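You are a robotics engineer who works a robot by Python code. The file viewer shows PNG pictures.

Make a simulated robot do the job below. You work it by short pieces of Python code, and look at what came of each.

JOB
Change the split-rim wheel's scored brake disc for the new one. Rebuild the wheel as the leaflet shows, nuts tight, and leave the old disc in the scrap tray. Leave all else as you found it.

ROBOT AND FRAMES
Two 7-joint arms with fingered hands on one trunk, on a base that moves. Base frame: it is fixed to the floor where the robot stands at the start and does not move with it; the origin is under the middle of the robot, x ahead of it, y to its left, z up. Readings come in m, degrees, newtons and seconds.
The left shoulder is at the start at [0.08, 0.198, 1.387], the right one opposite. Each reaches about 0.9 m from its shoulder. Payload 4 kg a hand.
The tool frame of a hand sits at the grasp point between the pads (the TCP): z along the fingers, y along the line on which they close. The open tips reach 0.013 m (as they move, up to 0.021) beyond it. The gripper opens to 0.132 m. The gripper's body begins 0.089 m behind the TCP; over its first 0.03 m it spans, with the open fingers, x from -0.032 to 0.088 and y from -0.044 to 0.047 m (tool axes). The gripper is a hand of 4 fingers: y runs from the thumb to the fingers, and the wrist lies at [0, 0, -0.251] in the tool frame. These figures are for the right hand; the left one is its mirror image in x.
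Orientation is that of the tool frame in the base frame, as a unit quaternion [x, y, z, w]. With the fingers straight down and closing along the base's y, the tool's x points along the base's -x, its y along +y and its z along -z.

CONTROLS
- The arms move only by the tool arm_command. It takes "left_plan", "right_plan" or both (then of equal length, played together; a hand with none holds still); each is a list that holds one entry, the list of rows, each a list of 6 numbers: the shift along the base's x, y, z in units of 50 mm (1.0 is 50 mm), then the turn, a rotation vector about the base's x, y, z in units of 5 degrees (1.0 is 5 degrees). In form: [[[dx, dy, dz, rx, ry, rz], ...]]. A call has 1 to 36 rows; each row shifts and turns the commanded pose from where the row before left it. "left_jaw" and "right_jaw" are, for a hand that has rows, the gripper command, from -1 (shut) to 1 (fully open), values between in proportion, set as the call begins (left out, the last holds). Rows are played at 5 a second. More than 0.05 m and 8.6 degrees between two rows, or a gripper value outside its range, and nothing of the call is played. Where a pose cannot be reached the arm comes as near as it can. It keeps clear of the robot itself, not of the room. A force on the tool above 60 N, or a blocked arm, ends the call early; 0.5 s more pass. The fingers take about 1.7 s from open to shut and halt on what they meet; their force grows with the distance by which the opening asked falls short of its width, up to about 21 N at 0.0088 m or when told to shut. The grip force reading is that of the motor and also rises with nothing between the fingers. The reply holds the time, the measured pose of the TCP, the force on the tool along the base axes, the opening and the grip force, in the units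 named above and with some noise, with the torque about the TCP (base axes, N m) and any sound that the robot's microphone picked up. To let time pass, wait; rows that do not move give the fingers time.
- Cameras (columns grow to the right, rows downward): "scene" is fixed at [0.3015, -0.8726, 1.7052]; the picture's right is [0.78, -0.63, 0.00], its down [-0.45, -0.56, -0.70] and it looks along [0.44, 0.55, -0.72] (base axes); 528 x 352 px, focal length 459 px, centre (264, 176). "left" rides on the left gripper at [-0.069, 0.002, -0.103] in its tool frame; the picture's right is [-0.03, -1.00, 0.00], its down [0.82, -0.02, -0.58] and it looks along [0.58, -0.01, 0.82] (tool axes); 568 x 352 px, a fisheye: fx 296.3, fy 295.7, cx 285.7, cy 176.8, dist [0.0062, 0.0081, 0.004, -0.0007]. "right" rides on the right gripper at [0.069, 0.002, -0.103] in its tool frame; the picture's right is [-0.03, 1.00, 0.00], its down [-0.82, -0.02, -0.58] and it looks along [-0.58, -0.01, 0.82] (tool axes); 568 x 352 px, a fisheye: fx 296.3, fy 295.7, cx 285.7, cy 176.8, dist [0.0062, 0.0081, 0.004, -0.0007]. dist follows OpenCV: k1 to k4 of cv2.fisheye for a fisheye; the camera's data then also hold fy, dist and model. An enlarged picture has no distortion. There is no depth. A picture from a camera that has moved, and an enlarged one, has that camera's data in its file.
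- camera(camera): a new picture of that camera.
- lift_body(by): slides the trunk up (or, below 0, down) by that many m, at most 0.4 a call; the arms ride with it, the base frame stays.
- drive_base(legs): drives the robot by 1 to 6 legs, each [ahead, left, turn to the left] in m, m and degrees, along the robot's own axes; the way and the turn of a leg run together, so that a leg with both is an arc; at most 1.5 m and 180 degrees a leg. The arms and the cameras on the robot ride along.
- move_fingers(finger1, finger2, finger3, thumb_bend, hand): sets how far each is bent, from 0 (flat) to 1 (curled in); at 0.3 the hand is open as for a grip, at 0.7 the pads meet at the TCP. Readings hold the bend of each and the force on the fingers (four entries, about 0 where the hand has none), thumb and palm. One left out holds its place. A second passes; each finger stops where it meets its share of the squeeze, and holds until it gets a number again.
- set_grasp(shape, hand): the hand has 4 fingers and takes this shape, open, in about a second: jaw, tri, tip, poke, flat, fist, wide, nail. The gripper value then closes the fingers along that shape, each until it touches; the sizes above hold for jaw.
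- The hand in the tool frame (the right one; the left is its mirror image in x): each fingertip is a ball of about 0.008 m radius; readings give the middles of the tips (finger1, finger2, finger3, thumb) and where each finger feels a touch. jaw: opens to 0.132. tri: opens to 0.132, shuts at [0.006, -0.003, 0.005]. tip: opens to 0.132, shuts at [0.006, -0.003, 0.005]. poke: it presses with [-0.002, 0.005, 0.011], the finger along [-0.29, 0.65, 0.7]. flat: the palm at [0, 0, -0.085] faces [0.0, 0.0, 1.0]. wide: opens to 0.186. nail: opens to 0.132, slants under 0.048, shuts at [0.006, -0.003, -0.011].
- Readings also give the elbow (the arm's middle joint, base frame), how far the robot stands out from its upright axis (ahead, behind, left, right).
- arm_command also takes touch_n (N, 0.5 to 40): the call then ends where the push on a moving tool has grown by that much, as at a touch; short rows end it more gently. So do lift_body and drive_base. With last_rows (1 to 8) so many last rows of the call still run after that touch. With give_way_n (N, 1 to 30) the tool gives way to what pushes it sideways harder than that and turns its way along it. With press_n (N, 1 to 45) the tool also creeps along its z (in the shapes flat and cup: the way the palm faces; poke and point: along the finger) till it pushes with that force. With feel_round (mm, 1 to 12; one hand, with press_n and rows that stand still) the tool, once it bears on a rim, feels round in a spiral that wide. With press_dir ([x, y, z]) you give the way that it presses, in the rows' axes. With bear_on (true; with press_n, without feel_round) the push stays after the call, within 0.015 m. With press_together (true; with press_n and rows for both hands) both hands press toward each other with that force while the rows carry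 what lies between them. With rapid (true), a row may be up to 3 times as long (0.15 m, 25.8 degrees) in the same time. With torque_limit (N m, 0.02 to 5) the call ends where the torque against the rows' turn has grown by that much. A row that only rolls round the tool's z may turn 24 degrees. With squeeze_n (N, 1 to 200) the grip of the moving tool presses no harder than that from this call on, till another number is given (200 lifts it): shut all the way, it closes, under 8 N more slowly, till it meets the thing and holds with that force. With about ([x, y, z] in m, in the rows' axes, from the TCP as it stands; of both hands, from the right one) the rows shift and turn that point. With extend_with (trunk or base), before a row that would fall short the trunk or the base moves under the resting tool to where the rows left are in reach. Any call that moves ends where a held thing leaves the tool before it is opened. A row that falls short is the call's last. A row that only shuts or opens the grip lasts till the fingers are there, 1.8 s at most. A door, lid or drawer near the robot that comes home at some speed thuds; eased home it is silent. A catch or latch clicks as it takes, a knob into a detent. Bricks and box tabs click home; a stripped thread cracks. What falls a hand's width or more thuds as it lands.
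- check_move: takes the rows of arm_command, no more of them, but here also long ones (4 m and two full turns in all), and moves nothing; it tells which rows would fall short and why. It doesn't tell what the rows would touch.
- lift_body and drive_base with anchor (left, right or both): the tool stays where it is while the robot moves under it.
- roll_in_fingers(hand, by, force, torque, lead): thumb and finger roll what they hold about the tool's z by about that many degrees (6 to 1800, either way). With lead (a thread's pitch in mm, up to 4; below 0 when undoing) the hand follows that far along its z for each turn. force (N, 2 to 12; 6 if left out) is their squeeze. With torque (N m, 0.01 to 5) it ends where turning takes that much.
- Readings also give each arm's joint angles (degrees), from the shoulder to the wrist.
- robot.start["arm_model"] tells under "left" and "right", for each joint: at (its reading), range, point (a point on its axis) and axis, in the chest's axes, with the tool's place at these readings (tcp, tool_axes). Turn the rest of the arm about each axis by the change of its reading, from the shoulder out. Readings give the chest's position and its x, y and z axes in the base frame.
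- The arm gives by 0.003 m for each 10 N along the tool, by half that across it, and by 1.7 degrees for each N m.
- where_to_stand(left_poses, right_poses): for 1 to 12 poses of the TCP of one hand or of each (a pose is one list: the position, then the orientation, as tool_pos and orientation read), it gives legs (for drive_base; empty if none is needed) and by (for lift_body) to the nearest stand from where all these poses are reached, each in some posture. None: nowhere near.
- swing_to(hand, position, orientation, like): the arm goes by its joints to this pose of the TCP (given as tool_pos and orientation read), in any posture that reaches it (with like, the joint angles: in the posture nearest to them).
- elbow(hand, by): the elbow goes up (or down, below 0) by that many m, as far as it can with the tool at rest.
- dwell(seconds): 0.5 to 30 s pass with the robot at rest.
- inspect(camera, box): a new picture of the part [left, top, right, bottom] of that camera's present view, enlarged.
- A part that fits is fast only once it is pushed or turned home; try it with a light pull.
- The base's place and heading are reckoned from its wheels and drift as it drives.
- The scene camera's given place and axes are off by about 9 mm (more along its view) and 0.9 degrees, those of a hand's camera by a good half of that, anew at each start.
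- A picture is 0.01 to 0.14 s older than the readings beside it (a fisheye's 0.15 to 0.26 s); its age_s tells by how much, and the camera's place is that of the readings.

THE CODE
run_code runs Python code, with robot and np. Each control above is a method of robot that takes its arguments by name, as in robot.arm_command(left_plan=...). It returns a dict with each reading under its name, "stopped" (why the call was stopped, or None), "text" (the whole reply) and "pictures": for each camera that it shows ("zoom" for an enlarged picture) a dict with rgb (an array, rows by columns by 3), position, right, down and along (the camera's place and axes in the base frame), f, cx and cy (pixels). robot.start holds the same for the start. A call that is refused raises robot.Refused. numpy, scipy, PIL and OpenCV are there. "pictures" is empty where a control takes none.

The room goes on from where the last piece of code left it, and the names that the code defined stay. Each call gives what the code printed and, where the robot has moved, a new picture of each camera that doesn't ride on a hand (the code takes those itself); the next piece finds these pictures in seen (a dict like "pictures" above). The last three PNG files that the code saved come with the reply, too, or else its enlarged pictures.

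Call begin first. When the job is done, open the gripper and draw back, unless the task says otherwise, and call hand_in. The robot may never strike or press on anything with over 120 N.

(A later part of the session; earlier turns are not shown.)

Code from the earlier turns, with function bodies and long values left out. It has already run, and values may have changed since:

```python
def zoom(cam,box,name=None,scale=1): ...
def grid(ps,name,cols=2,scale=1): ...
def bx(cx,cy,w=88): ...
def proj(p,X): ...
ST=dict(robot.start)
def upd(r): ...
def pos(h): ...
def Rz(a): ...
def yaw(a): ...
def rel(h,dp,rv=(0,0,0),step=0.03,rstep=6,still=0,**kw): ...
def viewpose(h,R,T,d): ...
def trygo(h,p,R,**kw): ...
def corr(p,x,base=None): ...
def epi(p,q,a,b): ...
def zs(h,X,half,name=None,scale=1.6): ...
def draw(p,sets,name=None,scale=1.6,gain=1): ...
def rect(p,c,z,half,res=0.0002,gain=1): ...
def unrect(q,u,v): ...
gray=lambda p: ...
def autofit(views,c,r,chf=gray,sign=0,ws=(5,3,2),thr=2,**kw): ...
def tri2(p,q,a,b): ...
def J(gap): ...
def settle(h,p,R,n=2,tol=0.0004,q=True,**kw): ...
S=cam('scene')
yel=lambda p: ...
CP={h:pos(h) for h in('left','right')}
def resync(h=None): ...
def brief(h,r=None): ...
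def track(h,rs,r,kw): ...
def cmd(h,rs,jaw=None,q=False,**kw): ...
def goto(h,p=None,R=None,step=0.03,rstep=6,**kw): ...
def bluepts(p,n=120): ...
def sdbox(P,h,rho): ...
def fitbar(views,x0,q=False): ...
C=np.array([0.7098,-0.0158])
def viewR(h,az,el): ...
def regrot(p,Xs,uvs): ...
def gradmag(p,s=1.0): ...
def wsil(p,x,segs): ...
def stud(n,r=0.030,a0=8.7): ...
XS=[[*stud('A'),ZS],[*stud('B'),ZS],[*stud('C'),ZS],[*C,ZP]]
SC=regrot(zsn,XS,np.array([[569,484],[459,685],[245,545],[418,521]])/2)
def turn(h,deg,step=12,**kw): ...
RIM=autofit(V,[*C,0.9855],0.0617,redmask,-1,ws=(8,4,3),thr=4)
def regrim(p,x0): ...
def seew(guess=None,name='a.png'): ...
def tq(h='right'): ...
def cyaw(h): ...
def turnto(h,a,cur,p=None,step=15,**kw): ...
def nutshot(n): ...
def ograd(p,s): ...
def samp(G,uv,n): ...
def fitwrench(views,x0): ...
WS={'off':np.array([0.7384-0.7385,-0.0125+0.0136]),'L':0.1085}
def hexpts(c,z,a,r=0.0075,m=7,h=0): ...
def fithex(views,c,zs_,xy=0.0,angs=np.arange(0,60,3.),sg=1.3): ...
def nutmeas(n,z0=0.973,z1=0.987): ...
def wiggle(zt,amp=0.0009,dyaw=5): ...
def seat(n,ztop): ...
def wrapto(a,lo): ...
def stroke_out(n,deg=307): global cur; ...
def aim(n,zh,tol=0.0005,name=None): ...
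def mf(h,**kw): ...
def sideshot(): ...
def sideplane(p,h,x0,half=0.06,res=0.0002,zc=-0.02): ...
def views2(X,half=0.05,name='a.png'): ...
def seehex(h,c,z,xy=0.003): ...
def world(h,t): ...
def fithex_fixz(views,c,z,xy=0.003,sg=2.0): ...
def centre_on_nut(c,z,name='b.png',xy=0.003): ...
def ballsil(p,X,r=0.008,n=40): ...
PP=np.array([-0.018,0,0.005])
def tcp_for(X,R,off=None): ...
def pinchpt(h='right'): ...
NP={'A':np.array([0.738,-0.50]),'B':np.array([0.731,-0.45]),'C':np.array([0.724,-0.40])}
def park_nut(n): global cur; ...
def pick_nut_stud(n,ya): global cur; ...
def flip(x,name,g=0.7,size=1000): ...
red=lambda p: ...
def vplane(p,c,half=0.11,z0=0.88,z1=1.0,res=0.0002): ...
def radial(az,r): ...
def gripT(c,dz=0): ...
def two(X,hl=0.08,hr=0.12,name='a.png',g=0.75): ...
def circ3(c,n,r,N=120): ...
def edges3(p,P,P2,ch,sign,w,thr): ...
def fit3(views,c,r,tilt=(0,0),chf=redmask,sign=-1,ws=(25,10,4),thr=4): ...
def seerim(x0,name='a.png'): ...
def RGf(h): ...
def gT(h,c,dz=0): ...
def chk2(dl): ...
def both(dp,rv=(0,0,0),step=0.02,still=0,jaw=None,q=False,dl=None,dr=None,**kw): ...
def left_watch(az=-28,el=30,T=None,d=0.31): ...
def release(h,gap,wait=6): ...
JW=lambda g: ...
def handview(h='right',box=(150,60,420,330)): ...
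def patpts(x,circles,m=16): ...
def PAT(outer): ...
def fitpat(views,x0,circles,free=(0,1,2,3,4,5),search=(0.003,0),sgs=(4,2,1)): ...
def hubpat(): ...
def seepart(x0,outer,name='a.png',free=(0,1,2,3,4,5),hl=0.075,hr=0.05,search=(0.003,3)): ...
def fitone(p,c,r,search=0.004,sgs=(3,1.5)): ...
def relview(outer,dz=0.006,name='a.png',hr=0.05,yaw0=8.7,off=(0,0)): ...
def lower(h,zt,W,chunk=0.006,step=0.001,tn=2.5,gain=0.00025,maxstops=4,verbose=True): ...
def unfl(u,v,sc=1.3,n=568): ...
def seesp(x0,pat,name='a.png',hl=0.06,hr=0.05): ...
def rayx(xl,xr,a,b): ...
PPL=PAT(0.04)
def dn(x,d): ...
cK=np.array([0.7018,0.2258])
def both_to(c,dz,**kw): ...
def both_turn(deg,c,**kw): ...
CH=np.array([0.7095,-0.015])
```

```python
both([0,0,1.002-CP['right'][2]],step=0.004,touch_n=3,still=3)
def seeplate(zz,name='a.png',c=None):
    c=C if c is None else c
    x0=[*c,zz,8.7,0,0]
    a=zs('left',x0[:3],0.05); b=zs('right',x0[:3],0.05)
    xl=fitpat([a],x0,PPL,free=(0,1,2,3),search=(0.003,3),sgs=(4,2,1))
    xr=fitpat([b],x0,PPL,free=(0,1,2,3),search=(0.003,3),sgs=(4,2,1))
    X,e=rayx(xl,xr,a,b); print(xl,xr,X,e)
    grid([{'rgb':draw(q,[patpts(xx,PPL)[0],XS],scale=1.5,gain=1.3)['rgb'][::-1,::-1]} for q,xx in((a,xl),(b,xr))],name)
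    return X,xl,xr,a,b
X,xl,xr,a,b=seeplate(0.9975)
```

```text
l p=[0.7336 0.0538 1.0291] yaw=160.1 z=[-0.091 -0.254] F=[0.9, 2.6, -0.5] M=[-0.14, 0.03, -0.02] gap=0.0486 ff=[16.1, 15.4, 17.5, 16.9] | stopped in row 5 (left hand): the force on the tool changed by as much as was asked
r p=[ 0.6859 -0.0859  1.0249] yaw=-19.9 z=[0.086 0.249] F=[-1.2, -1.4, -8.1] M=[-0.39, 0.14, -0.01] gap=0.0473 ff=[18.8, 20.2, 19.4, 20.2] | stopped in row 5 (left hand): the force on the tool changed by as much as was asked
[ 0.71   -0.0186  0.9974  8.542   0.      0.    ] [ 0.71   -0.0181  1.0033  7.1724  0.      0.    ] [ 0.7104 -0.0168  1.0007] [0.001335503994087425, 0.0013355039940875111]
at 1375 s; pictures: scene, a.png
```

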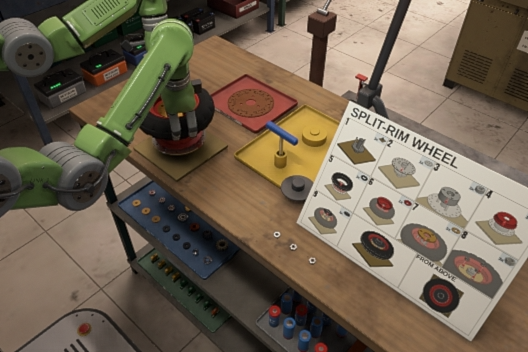

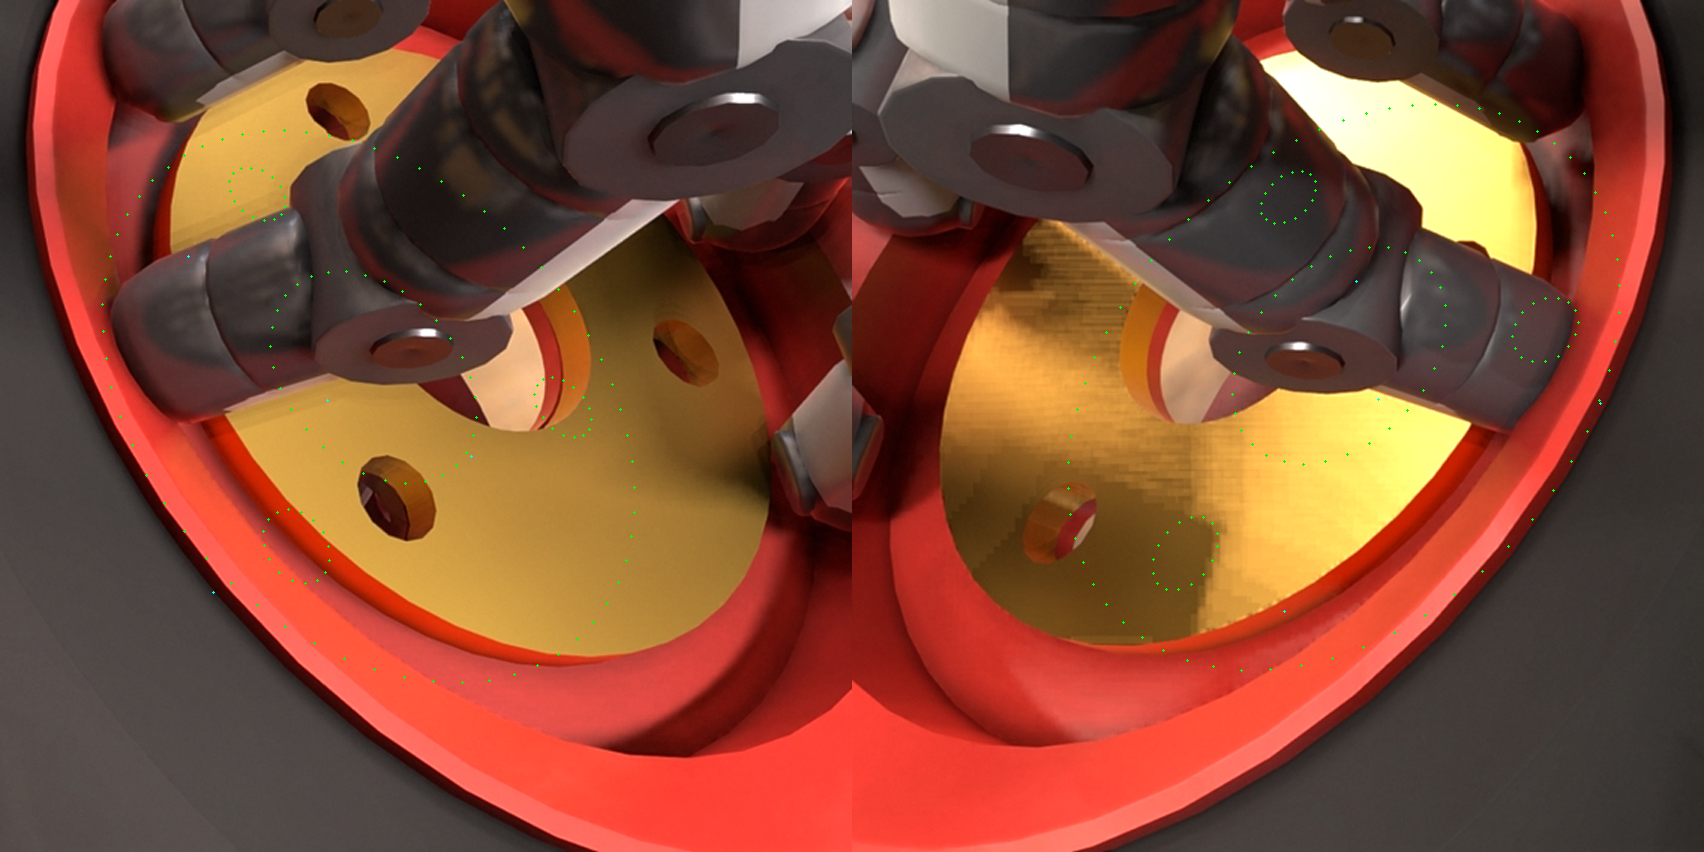

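```python
print(CP)
both([0,0,0],dl=[0,0,1.0105-CP['left'][2]],dr=[0,0,1.009-CP['right'][2]],step=0.003,still=3)
def seeplate(zz,name='a.png',c=None):
    c=C if c is None else c
    x0=[*c,zz,8.7,0,0]
    a=zs('left',x0[:3],0.05); b=zs('right',x0[:3],0.05)
    xl=fitpat([a],x0,PPL,free=(0,1,2,3),search=(0.003,3),sgs=(6,3,1.5))
    xr=fitpat([b],x0,PPL,free=(0,1,2,3),search=(0.003,3),sgs=(6,3,1.5))
    xl=fitpat([a],xl,PPL,search=(0,0),sgs=(2,1)); xr=fitpat([b],xr,PPL,search=(0,0),sgs=(2,1))
    X,e=rayx(xl,xr,a,b); print(xl,'\n',xr,'\n',X,e)
    grid([{'rgb':draw(q,[patpts(xx,PPL)[0],XS],scale=1.5,gain=1.3)['rgb'][::-1,::-1]} for q,xx in((a,xl),(b,xr))],name)
    return X,xl,xr,a,b
X,xl,xr,a,b=seeplate(1.004)
```

```text
{'left': array([0.7345, 0.054 , 1.0291]), 'right': array([ 0.6848, -0.0836,  1.0249])}
l p=[0.735  0.0529 1.0119] yaw=160.0 z=[-0.094 -0.257] F=[0.4, 2.6, 0.5] M=[-0.26, 0.03, -0.02] gap=0.0487 ff=[16.8, 16.3, 18.0, 16.6] Fm=[0.83, 2.75, 0.45]
r p=[ 0.6845 -0.0855  1.0088] yaw=-20.1 z=[0.086 0.245] F=[-0.5, -3.4, -9.2] M=[-0.42, 0.19, -0.01] gap=0.047 ff=[19.3, 19.8, 19.6, 20.4] Fm=[-0.4, -2.89, -9.61]
[ 0.7071 -0.0162  1.0038  7.9762  0.009   0.0045] 
 [ 0.7101 -0.0153  1.0026  7.6535  0.0046  0.0181] 
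 [ 0.7077 -0.0163  1.0042] [0.0007546133195756473, 0.0007546133195760378]
at 1378 s; pictures: scene, a.png
```

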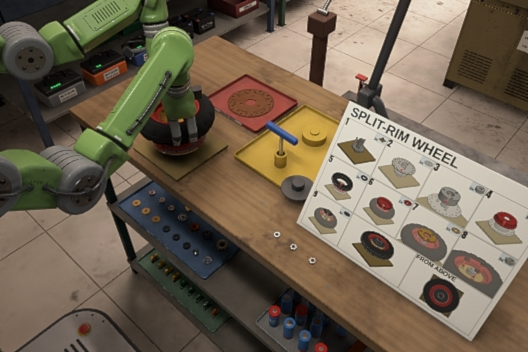

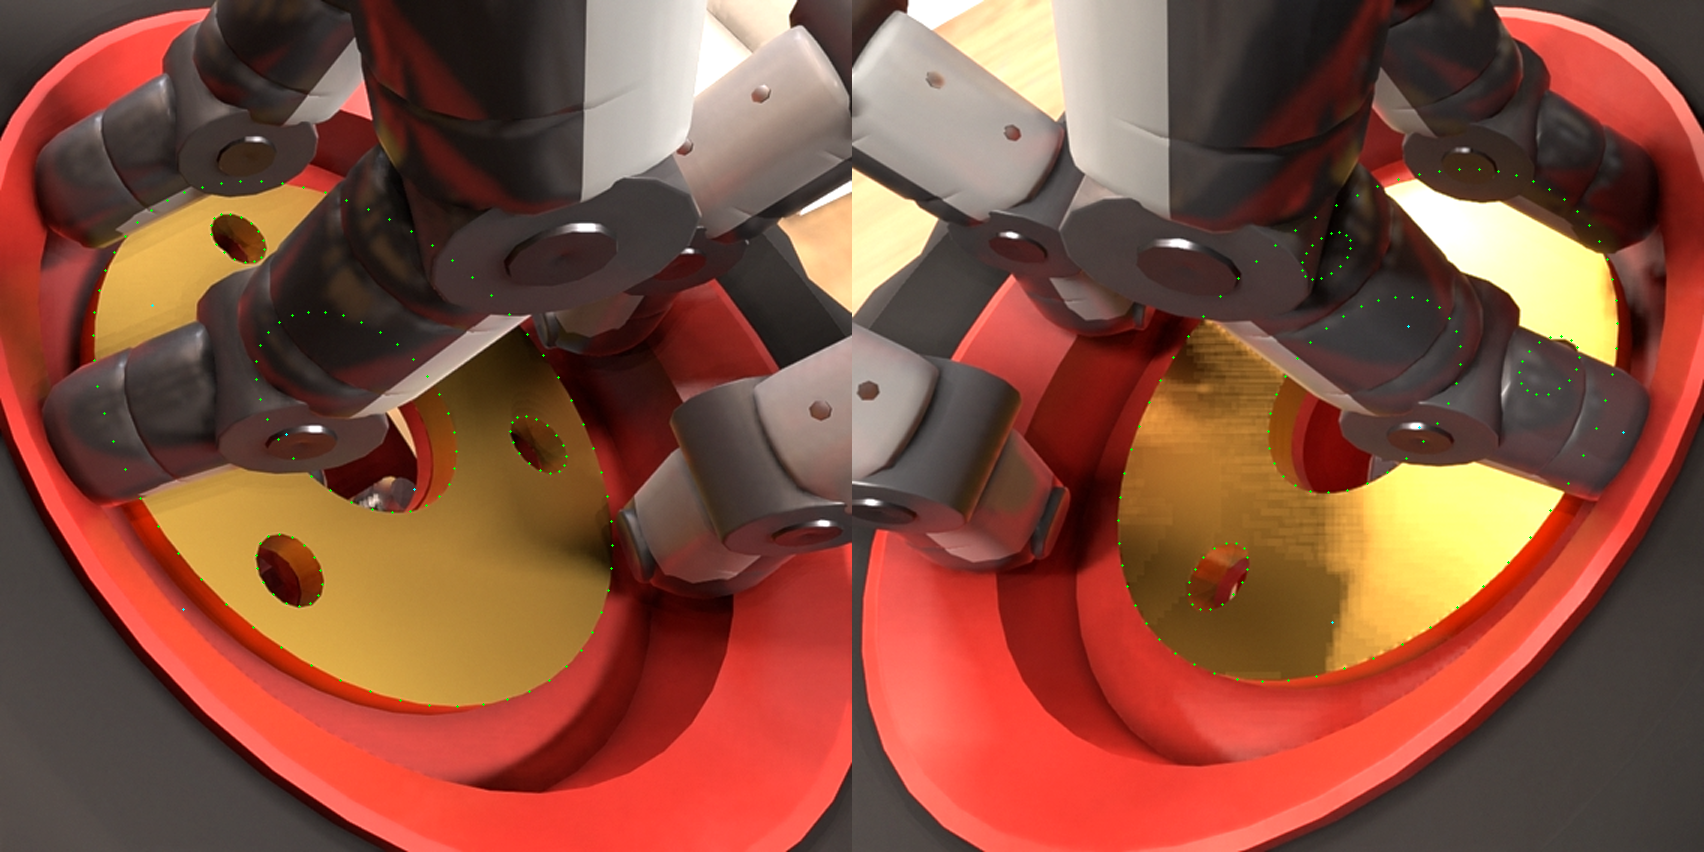

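```python
both([0,0,0],dl=[0.0002,0.0004,0.0025],dr=[0,-0.0003,0],still=2,q=True)
both_turn(0.8,C,q=True)
both([0.0005,0.0006,0],still=3)
both([0,0,-0.010],step=0.002,still=3)
X,xl,xr,a,b=seeplate(0.995)
```

```text
l p=[0.7348 0.0538 1.0126] yaw=160.8 z=[-0.086 -0.257] F=[0.3, 3.4, 0.9] M=[-0.24, 0.05, -0.1] gap=0.0484 ff=[15.7, 16.9, 17.7, 16.8] Fm=[-0.21, 3.35, 0.08]
r p=[ 0.686  -0.0852  1.0096] yaw=-19.2 z=[0.089 0.25 ] F=[0.7, -1.2, -10.1] M=[-0.38, 0.17, -0.09] gap=0.047 ff=[19.6, 19.8, 19.7, 20.5] Fm=[0.54, -3.09, -8.78]
l p=[0.7333 0.0545 1.0029] yaw=160.9 z=[-0.086 -0.259] F=[-1.4, 0.4, -0.1] M=[-0.29, 0.04, -0.08] gap=0.0483 ff=[16.4, 17.6, 17.0, 16.7] Fm=[-0.85, 1.44, 0.31]
r p=[ 0.6859 -0.0849  1.0005] yaw=-19.2 z=[0.089 0.25 ] F=[0.5, -1.9, -8.3] M=[-0.36, 0.17, -0.07] gap=0.0469 ff=[20.2, 20.0, 19.3, 20.0] Fm=[0.87, -1.42, -9.17]
[ 0.7086 -0.0157  0.9952  8.7491  0.0058  0.0021] 
 [ 0.7112 -0.0132  0.9935  8.9258  0.001   0.0031] 
 [ 0.7084 -0.0148  0.9963] [0.0002280900365077209, 0.00022809003650777485]
at 1383 s; pictures: scene, a.png
```

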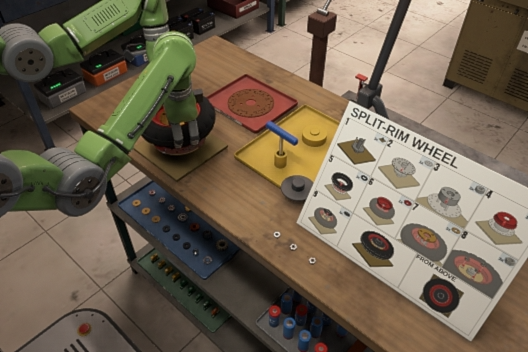

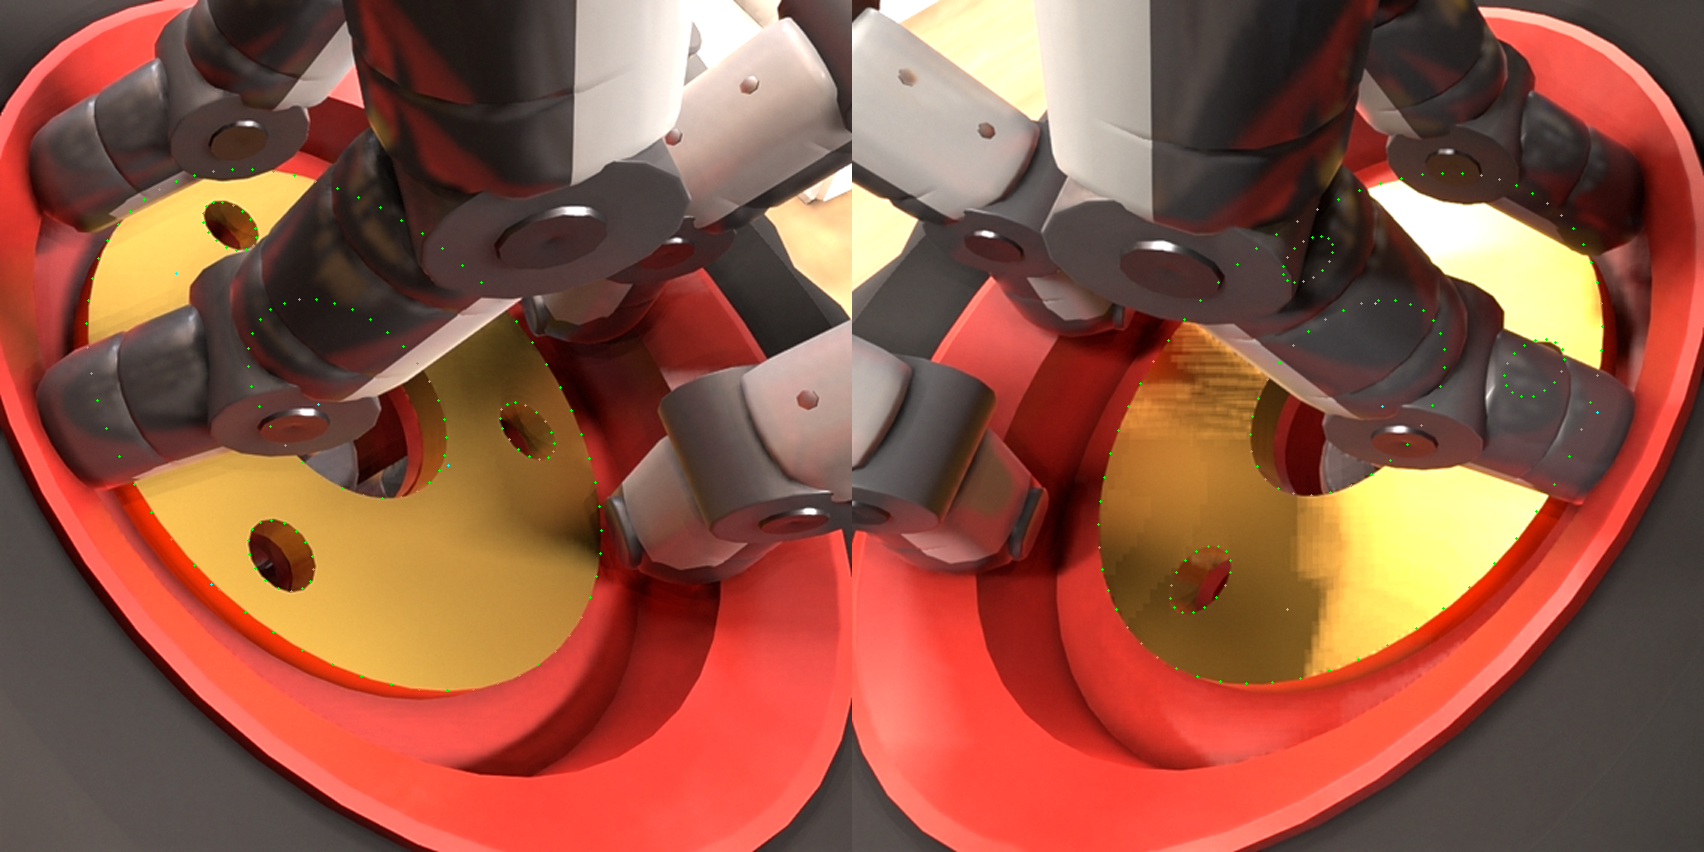

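```python
def lower2(dist,chunk=0.002,W=9.2,lim=4.0,gain=0.0002):
    done=0
    while done<dist-1e-6:
        d=min(chunk,dist-done)
        both([0,0,-d],step=0.001,still=3,q=True); done+=d
        F=np.array(ST['left_mean force'])+np.array(ST['right_mean force'])
        print(round(done,4),pos('left')[2],pos('right')[2],'sum',F.round(2),'L',ST['left_mean force'],'R',ST['right_mean force'])
        if np.linalg.norm(F[:2])>1.5: both([*np.clip(F[:2]*gain,-0.0008,0.0008),0],q=True)
        if F[2]+W>lim: return False
    return True
both([0.0004,0,0],q=True)
print(lower2(0.026))
X,xl,xr,a,b=seeplate(pos('right')[2]-0.005)
```

```text
0.002 1.0018 0.9977 sum [-0.2  -0.09 -9.17] L [-0.16, 2.45, 0.13] R [-0.04, -2.54, -9.3]
0.004 1.0004 0.9955 sum [-0.02 -0.16 -8.91] L [-0.49, 1.41, -0.33] R [0.47, -1.57, -8.58]
0.006 0.9982 0.9929 sum [-0.15 -0.22 -9.04] L [-0.68, 0.81, -0.15] R [0.53, -1.03, -8.89]
0.008 0.9957 0.9918 sum [ 0.15  0.31 -9.42] L [-0.05, 2.25, 0.19] R [0.2, -1.94, -9.61]
0.01 0.9938 0.9894 sum [ 1.49  0.91 -7.29] L [-0.06, 2.13, 1.75] R [1.55, -1.22, -9.04]
0.012 0.9898 0.9882 sum [ 0.69  0.71 -9.72] L [0.87, 2.75, 0.63] R [-0.18, -2.04, -10.35]
0.014 0.9883 0.9863 sum [ 1.16  2.29 -8.55] L [-0.23, 3.2, 1.23] R [1.39, -0.91, -9.78]
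0.016 0.9873 0.984 sum [ 0.05  0.13 -9.08] L [0.64, 2.73, 0.98] R [-0.59, -2.6, -10.06]
0.018 0.9851 0.9813 sum [ 0.22  0.24 -9.46] L [0.88, 2.3, 0.18] R [-0.66, -2.06, -9.64]
0.02 0.9838 0.9808 sum [ 1.44  0.41 -8.6 ] L [1.25, 3.23, 1.08] R [0.19, -2.82, -9.68]
0.022 0.9814 0.9774 sum [ 0.99  0.53 -9.26] L [0.9, 3.82, 0.46] R [0.09, -3.29, -9.72]
0.024 0.9791 0.9767 sum [ 0.44 -0.13 -9.19] L [0.35, 3.59, 0.65] R [0.09, -3.72, -9.84]
0.026 0.9783 0.9733 sum [ 0.08 -0.48 -8.59] L [-0.81, 2.29, 0.52] R [0.89, -2.77, -9.11]
True
[ 0.7094 -0.0122  0.9707  7.5195 -0.0147 -0.0098] 
 [ 0.7126 -0.012   0.9661  6.8309 -0.0012  0.0007] 
 [ 0.7099 -0.0138  0.9692] [3.235261686486996e-06, 3.2352616866517337e-06]
at 1404 s; pictures: scene, a.png
```

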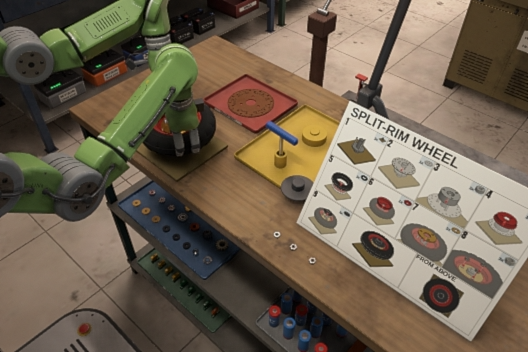

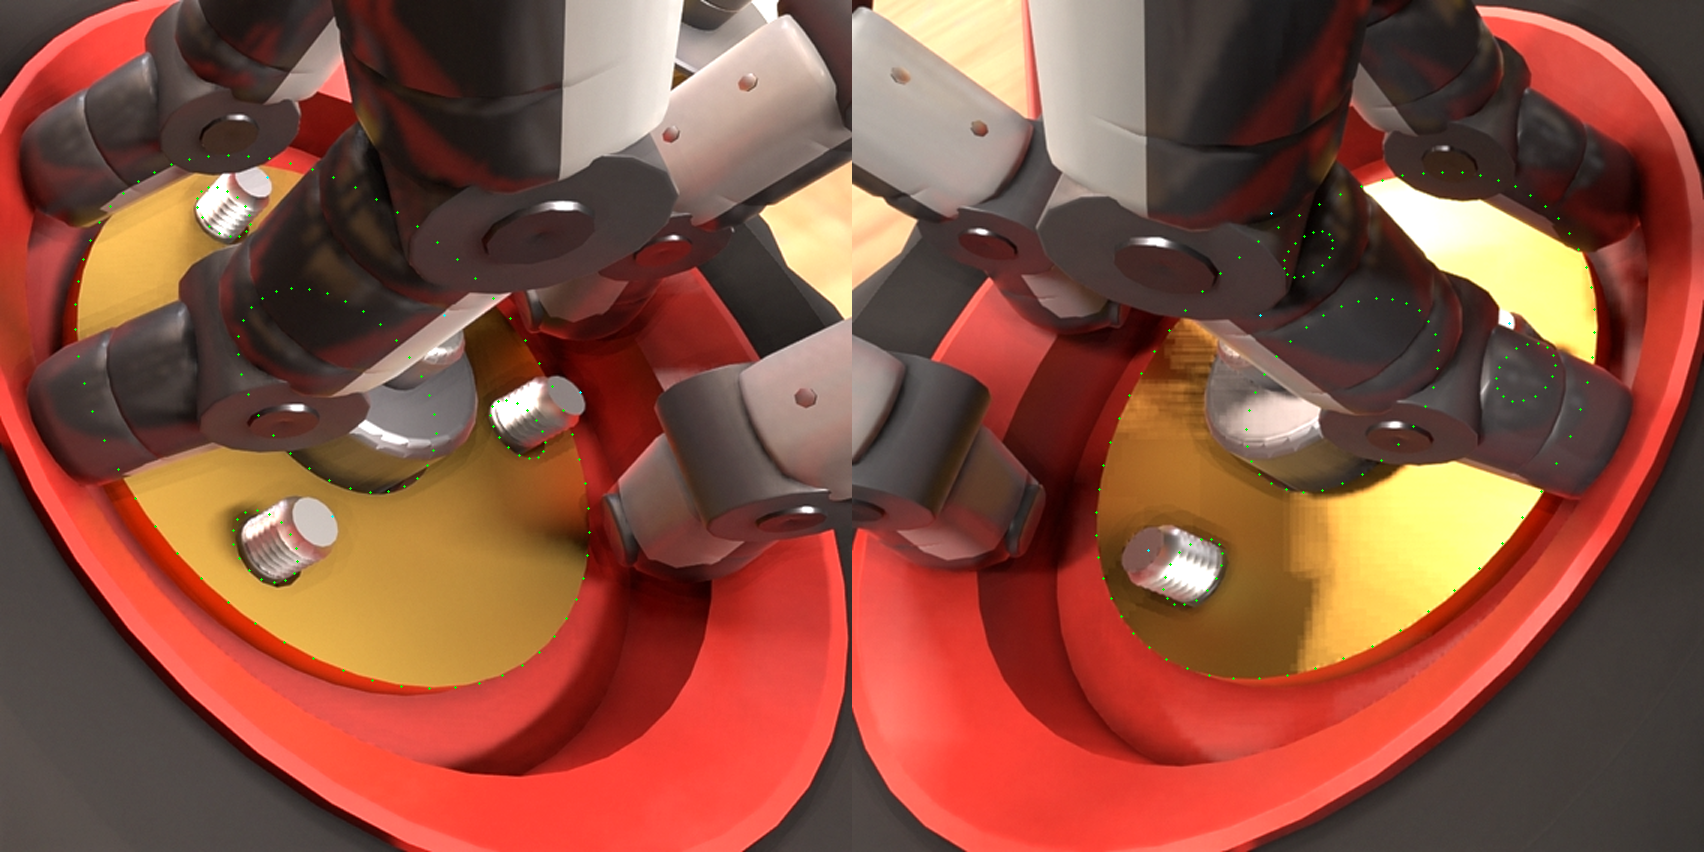

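```python
print(lower2(0.006,chunk=0.001,lim=8.0))
```

```text
0.001 0.9782 0.9732 sum [-0.47 -0.12 -5.72] L [-0.67, 2.11, 2.49] R [0.2, -2.23, -8.21]
0.002 0.9782 0.9728 sum [ 0.22  0.68 -0.92] L [-0.44, 2.75, 4.11] R [0.66, -2.07, -5.03]
False
at 1407 s; pictures: scene
```

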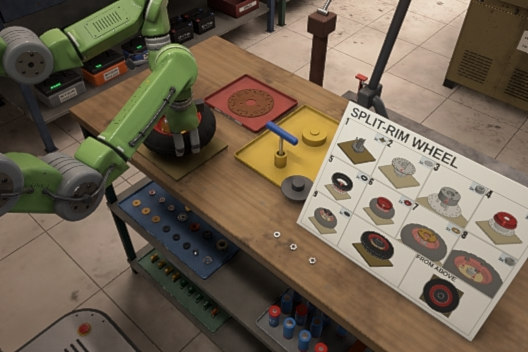

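```python
both([0,0,0],still=5,jaw=J(0.055))
both([0,0,0.003],step=0.001,still=2,jaw=J(0.059))
both([0,0,0.003],step=0.001,still=3,jaw=J(0.066))
assert max(ST['left_finger forces']+ST['right_finger forces'])<1.0
both([0,0,0.07],step=0.006,still=3)
x=seerim([*C,0.9855,0,0],'b.png')
X,xl,xr,a,b=seeplate(0.9685)
```

```text
l p=[0.7345 0.0568 0.978 ] yaw=160.8 z=[-0.086 -0.249] F=[0.1, -0.7, 0.0] M=[0.0, 0.01, -0.02] gap=0.0552 ff=[0.0, 0.0, 0.0, 0.1] Fm=[-0.04, 0.43, -0.18]
r p=[ 0.6862 -0.0837  0.9726] yaw=-19.3 z=[0.085 0.249] F=[-1.0, -1.4, 2.1] M=[0.06, 0.05, 0.04] gap=0.054 ff=[2.4, 0.0, 0.4, 0.5] Fm=[0.67, -0.77, 0.61]
l p=[0.7348 0.0571 0.9778] yaw=160.8 z=[-0.082 -0.246] F=[0.3, 0.2, -0.1] M=[-0.01, 0.01, 0.01] gap=0.0587 ff=[0.0, 0.1, 0.0, 0.0] Fm=[-0.29, 0.03, -0.06]
r p=[ 0.6859 -0.0834  0.9743] yaw=-19.3 z=[0.084 0.247] F=[-0.4, -1.0, -0.7] M=[0.04, 0.04, 0.0] gap=0.0585 ff=[0.0, 0.1, 0.0, 0.1] Fm=[-0.13, -0.21, -0.11]
l p=[0.7345 0.0563 0.9796] yaw=160.8 z=[-0.082 -0.246] F=[-0.2, 0.4, 0.2] M=[-0.02, -0.01, 0.0] gap=0.0648 ff=[0.0, 0.0, 0.0, 0.0] Fm=[0.14, -0.09, 0.25]
r p=[ 0.687 -0.084  0.977] yaw=-19.3 z=[0.084 0.247] F=[-0.1, -0.5, 0.9] M=[0.0, -0.02, 0.0] gap=0.0653 ff=[0.1, 0.0, 0.1, 0.0] Fm=[0.22, 0.18, -0.19]
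l p=[0.7361 0.0557 1.0505] yaw=160.8 z=[-0.082 -0.246] F=[-0.1, 0.0, -0.1] M=[-0.01, -0.01, 0.01] gap=0.0648 ff=[0.0, 0.1, 0.0, 0.1] Fm=[-0.35, 0.07, -0.34]
r p=[ 0.6867 -0.0816  1.0472] yaw=-19.3 z=[0.084 0.247] F=[-0.1, -0.5, 0.3] M=[0.02, 0.03, 0.0] gap=0.0653 ff=[0.1, 0.1, 0.0, 0.0] Fm=[-0.53, -0.26, 0.09]
rim [ 0.7093 -0.0143  0.9844] tilt deg [-1.47  0.62] 0.22 161
[ 0.7096 -0.0133  0.968   8.1429  0.005   0.0015] 
 [ 0.7126 -0.0133  0.9673  7.9425 -0.0002 -0.0044] 
 [ 0.7106 -0.0136  0.9686] [0.0011737647120344636, 0.0011737647120346139]
at 1417 s; pictures: scene, b.png, a.png
```

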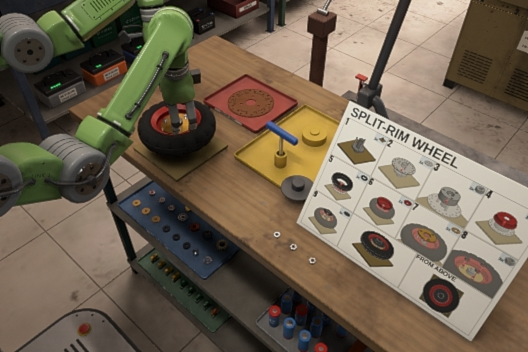

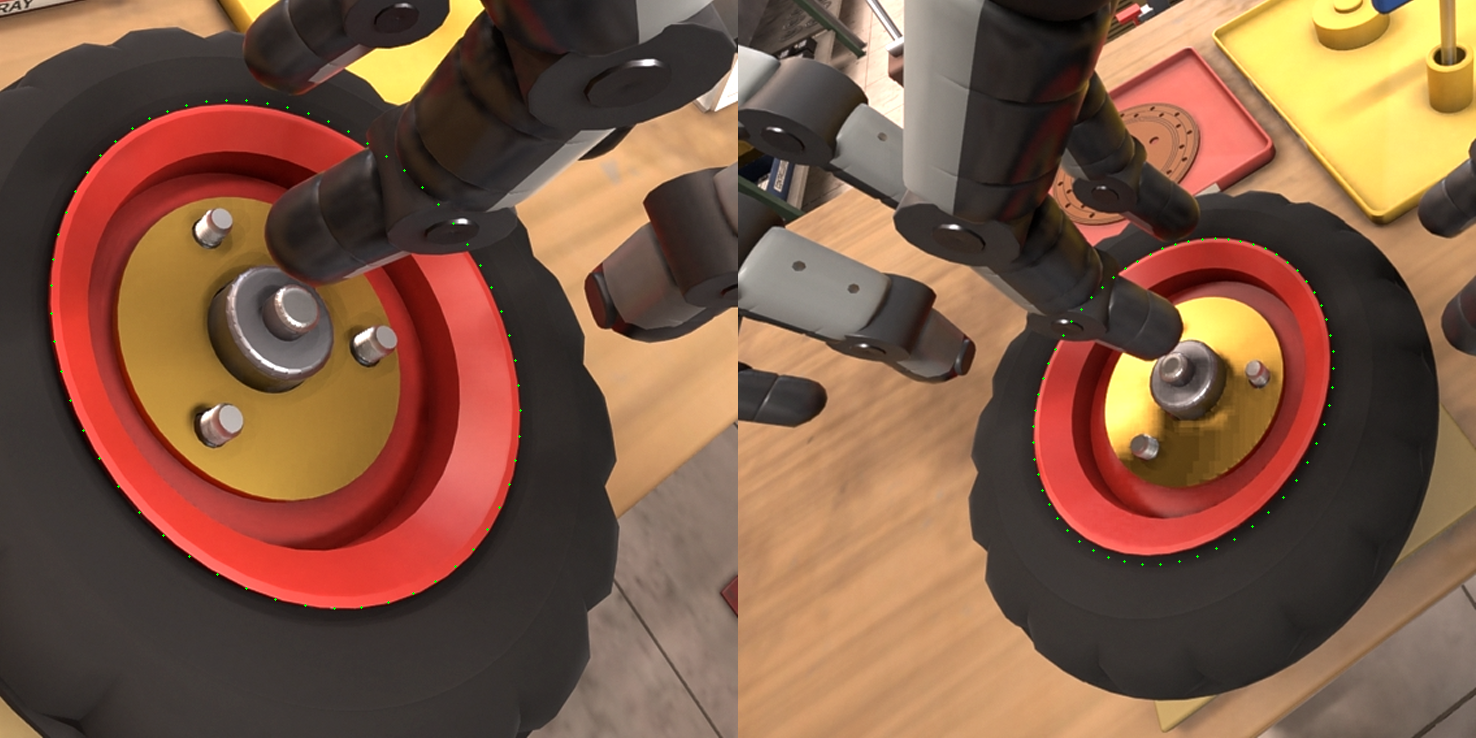

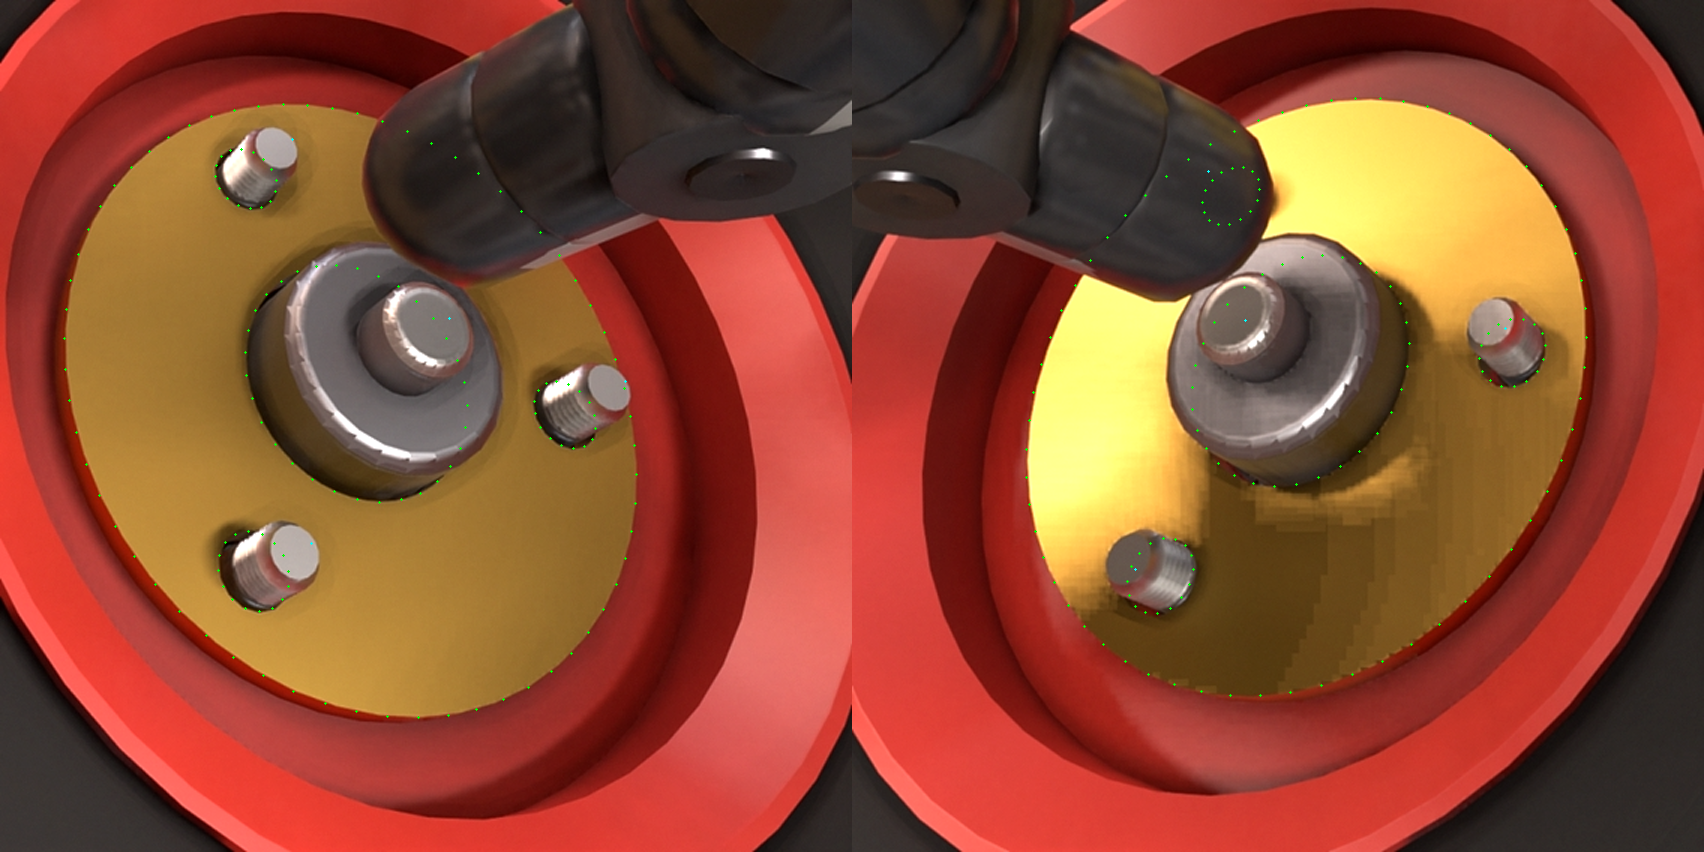

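```python
both([0,0,0.02],q=True)
goto('right',[0.69,-0.14,1.06],step=0.02,q=True)
goto('right',[0.70,-0.25,1.04],yaw(8.6),step=0.02,q=True); cur=8.6
Rl=viewR('left',-28,33); print(trygo('left',viewpose('left',Rl,[*C,0.985],0.31),Rl,step=0.02,jaw=1,still=2))
upd(robot.set_grasp(shape='tip',hand='right'))
cmd('right',[[0]*6]*8,jaw=J(0.021),squeeze_n=200)
mf('right',finger1=0,thumb_bend=0); upd(robot.dwell(seconds=1.5)); print(ST['right_fingertips'],ST['right_bend'])
T=tcp_for([*NP['C'],0.93],yaw(8.6))
goto('right',[T[0],T[1],1.0],yaw(8.6),step=0.02,q=True)
goto('right',[T[0],T[1],0.925],yaw(8.6),step=0.015,still=2,squeeze_n=7)
e,an,cc=centre_on_nut(NP['C'],0.8875,xy=0.005)
print(NP,PP)
print(WS,RIM if 'RIM' in globals() else None)
```

```text
l p=[0.5699 0.0551 1.0825] yaw=152.1 z=[ 0.333 -0.174] F=[0.3, 0.2, -0.6] M=[-0.01, -0.02, 0.0] gap=0.1318 ff=[0.1, 0.0, 0.1, 0.0] Fm=[-0.34, 0.09, -0.23]
True
r p=[ 0.6997 -0.2503  1.0403] yaw=8.5 z=[-0.003  0.008] F=[0.0, 0.7, -0.2] M=[0.02, 0.01, 0.02] gap=0.0212 ff=[0.0, 0.0, 0.1, 0.0] Fm=[-0.05, 0.06, 0.13]
{'finger1': 0, 'thumb_bend': 0} [[17.9, 58.6, 6.0], [-17.7, 17.9, 5.7], [-17.7, -18.1, 4.8], [18.8, -76.0, 1.2]] [0.39, 0.64, 0.64, 0.38] [0.1, 0.1, 0.0, 0.0, 0.0, 0.1] None
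[[0.0187, 0.0988, -0.0104], [-0.0177, 0.0179, 0.0057], [-0.0177, -0.0181, 0.0048], [0.0185, -0.1047, -0.0131]] [0.06, 0.64, 0.64, 0.18]
r p=[ 0.7065 -0.403   0.926 ] yaw=8.5 z=[0.002 0.002] F=[0.3, -0.2, -0.4] M=[-0.02, 0.02, 0.0] gap=0.1915 ff=[0.1, 0.0, 0.1, 0.0] Fm=[0.07, -0.29, -0.14]
nut [ 0.7289 -0.3954] 9.4 err [4.8 3.7]
{'A': array([ 0.738, -0.5  ]), 'B': array([ 0.731, -0.45 ]), 'C': array([ 0.724, -0.4  ])} [-0.018  0.     0.005]
{'off': array([-0.0013, -0.0002]), 'L': np.float64(0.10902239115133905), 'tilt': array([0.0075, 0.0105])} (array([ 0.7098, -0.0158,  0.9854]), np.float64(0.062150721005619844), 0.18369346075971724)
at 1436 s; pictures: scene, b.png
```

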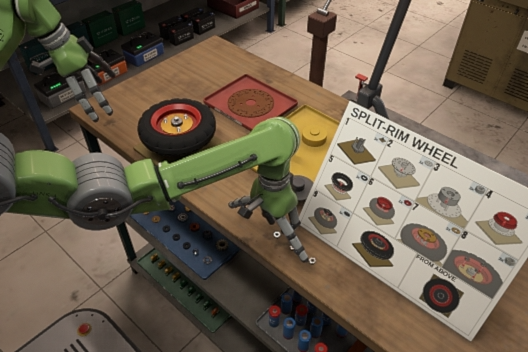

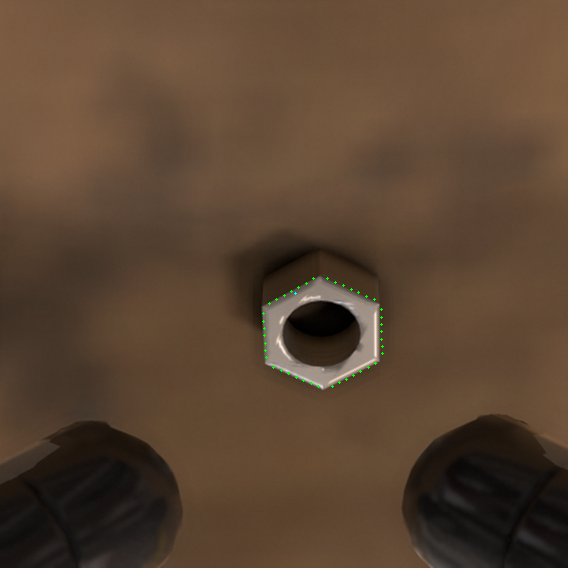

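```python
rel('right',[*(e*0.9),0],q=True)
rel('right',[0,0,0.904-CP['right'][2]],step=0.005,still=2,q=True)
e,an,cc=centre_on_nut(cc,0.8875,'c.png')
rel('right',[*e,0],q=True,still=1)
r=rel('right',[0,0,-0.013],step=0.001,touch_n=1.5)
cmd('right',[[0]*6]*3)
e,an,cc=centre_on_nut(cc,0.8875,'b.png')
zoom('scene',bx(*proj(corr(S,SC),[*cc,0.89])[0],44),'a.png',2)
```

```text
nut [ 0.7252 -0.3965] 8.8 err [-2.8  1.1]
r p=[ 0.7067 -0.3973  0.8941] yaw=8.6 z=[-0.     0.002] F=[0.0, -0.7, -0.3] M=[-0.04, -0.02, -0.01] gap=0.1937 ff=[0.0, 0.0, 0.2, 0.0] | stopped in row 11 (right hand): the force on the tool changed by as much as was asked
r p=[ 0.7067 -0.3973  0.8941] yaw=8.6 z=[-0.     0.002] F=[0.0, 0.1, 0.0] M=[0.01, -0.02, 0.03] gap=0.1937 ff=[0.1, 0.0, 0.0, 0.0] Fm=[0.04, 0.22, -0.02]
nut [ 0.7258 -0.396 ] 7.1 err [ 1.5 -2.7]
at 1442 s; pictures: scene, c.png, b.png, a.png
```

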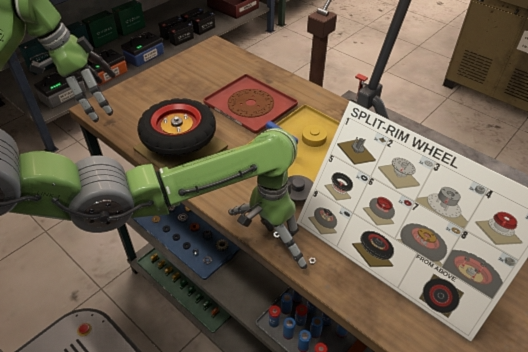

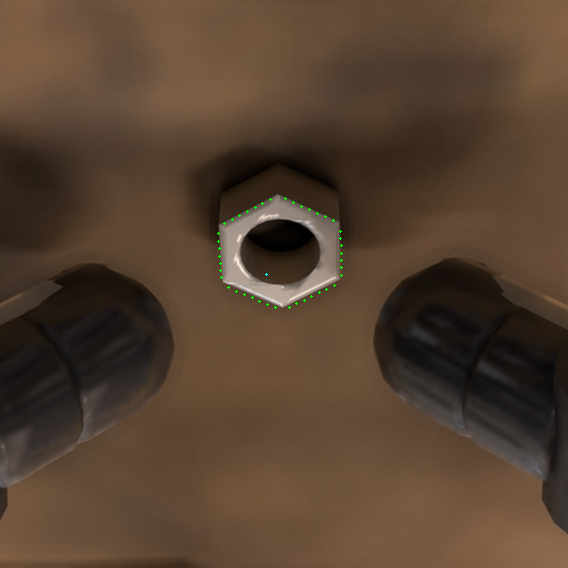

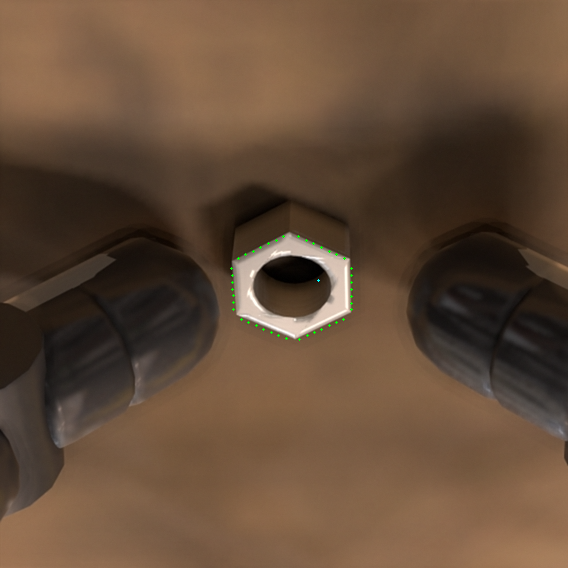

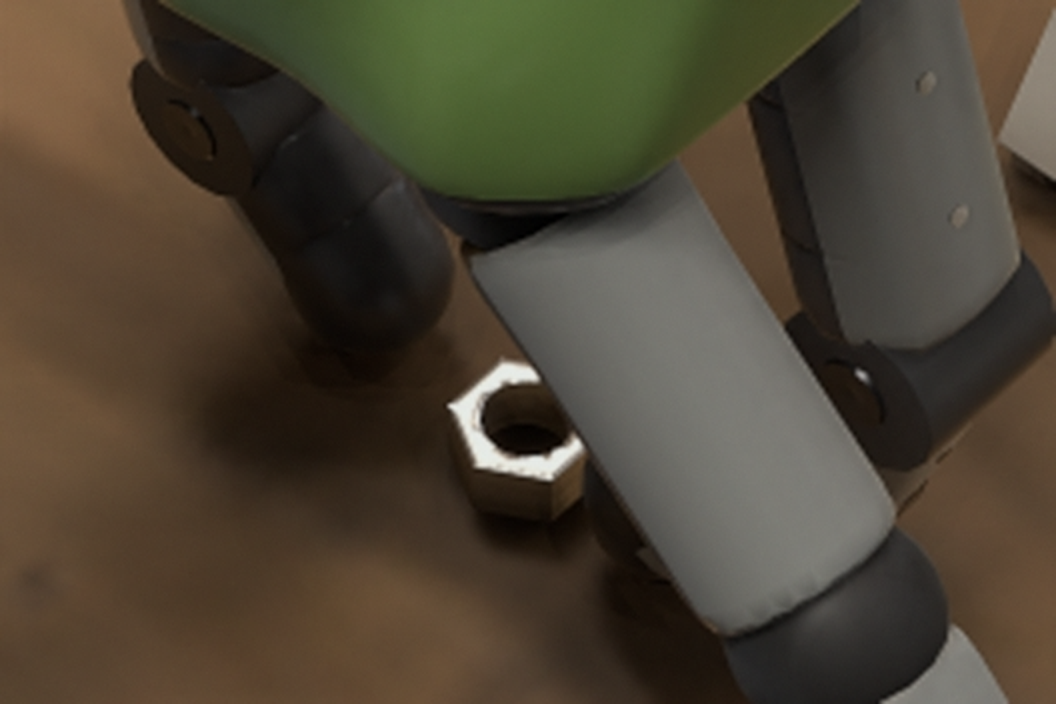

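```python
rel('right',[0.0006,-0.0024,0.0003],q=True,still=2)
e,an,cc=centre_on_nut(cc,0.8875,'c.png')
mf('right',finger2=0.72,finger3=0.72); upd(robot.dwell(seconds=1.5)); print(ST['right_finger forces'],ST['right_fingertips'])
a=zs('right',[*cc,0.888],0.03)
rel('right',[0,0,0.012],step=0.002,still=2)
b=zs('right',world('right',PP),0.03)
grid([a,b],'b.png')
print(ST['right_finger forces'],ST['right_fingertips'])
zoom('scene',bx(*proj(corr(S,SC),[*cc,0.895])[0],44),'a.png',2)
```

```text
nut [ 0.7252 -0.396 ] 8.6 err [-0.3  1.3]
{'finger2': 0.72, 'finger3': 0.72} [[17.9, 104.3, -12.4], [-17.9, 12.8, 5.3], [-17.9, -11.5, 6.5], [18.5, -104.6, -13.9]] [0.0, 0.67, 0.68, 0.16] [0.0, 1.3, 1.8, 0.0, 0.1, 0.0] None
[0.0, 1.7, 1.7, 0.0, 0.0, 0.0] [[0.0179, 0.1043, -0.0124], [-0.0182, 0.0129, 0.0056], [-0.0179, -0.0116, 0.0047], [0.0185, -0.1046, -0.0139]]
r p=[ 0.709  -0.4003  0.8996] yaw=8.6 z=[-0.     0.002] F=[-1.0, 0.0, -0.7] M=[0.01, 0.0, 0.0] gap=0.1937 ff=[0.0, 0.0, 0.1, 0.0] | stopped in row 4 (right hand): the held thing left the tool; the commanded pose is now the measured one
[0.0, 0.0, 0.1, 0.0, 0.0, 0.1] [[0.0179, 0.1043, -0.0124], [-0.0183, 0.0094, 0.0036], [-0.018, -0.0097, 0.0037], [0.0185, -0.1046, -0.0139]]
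at 1446 s; pictures: scene, c.png, b.png, a.png
```

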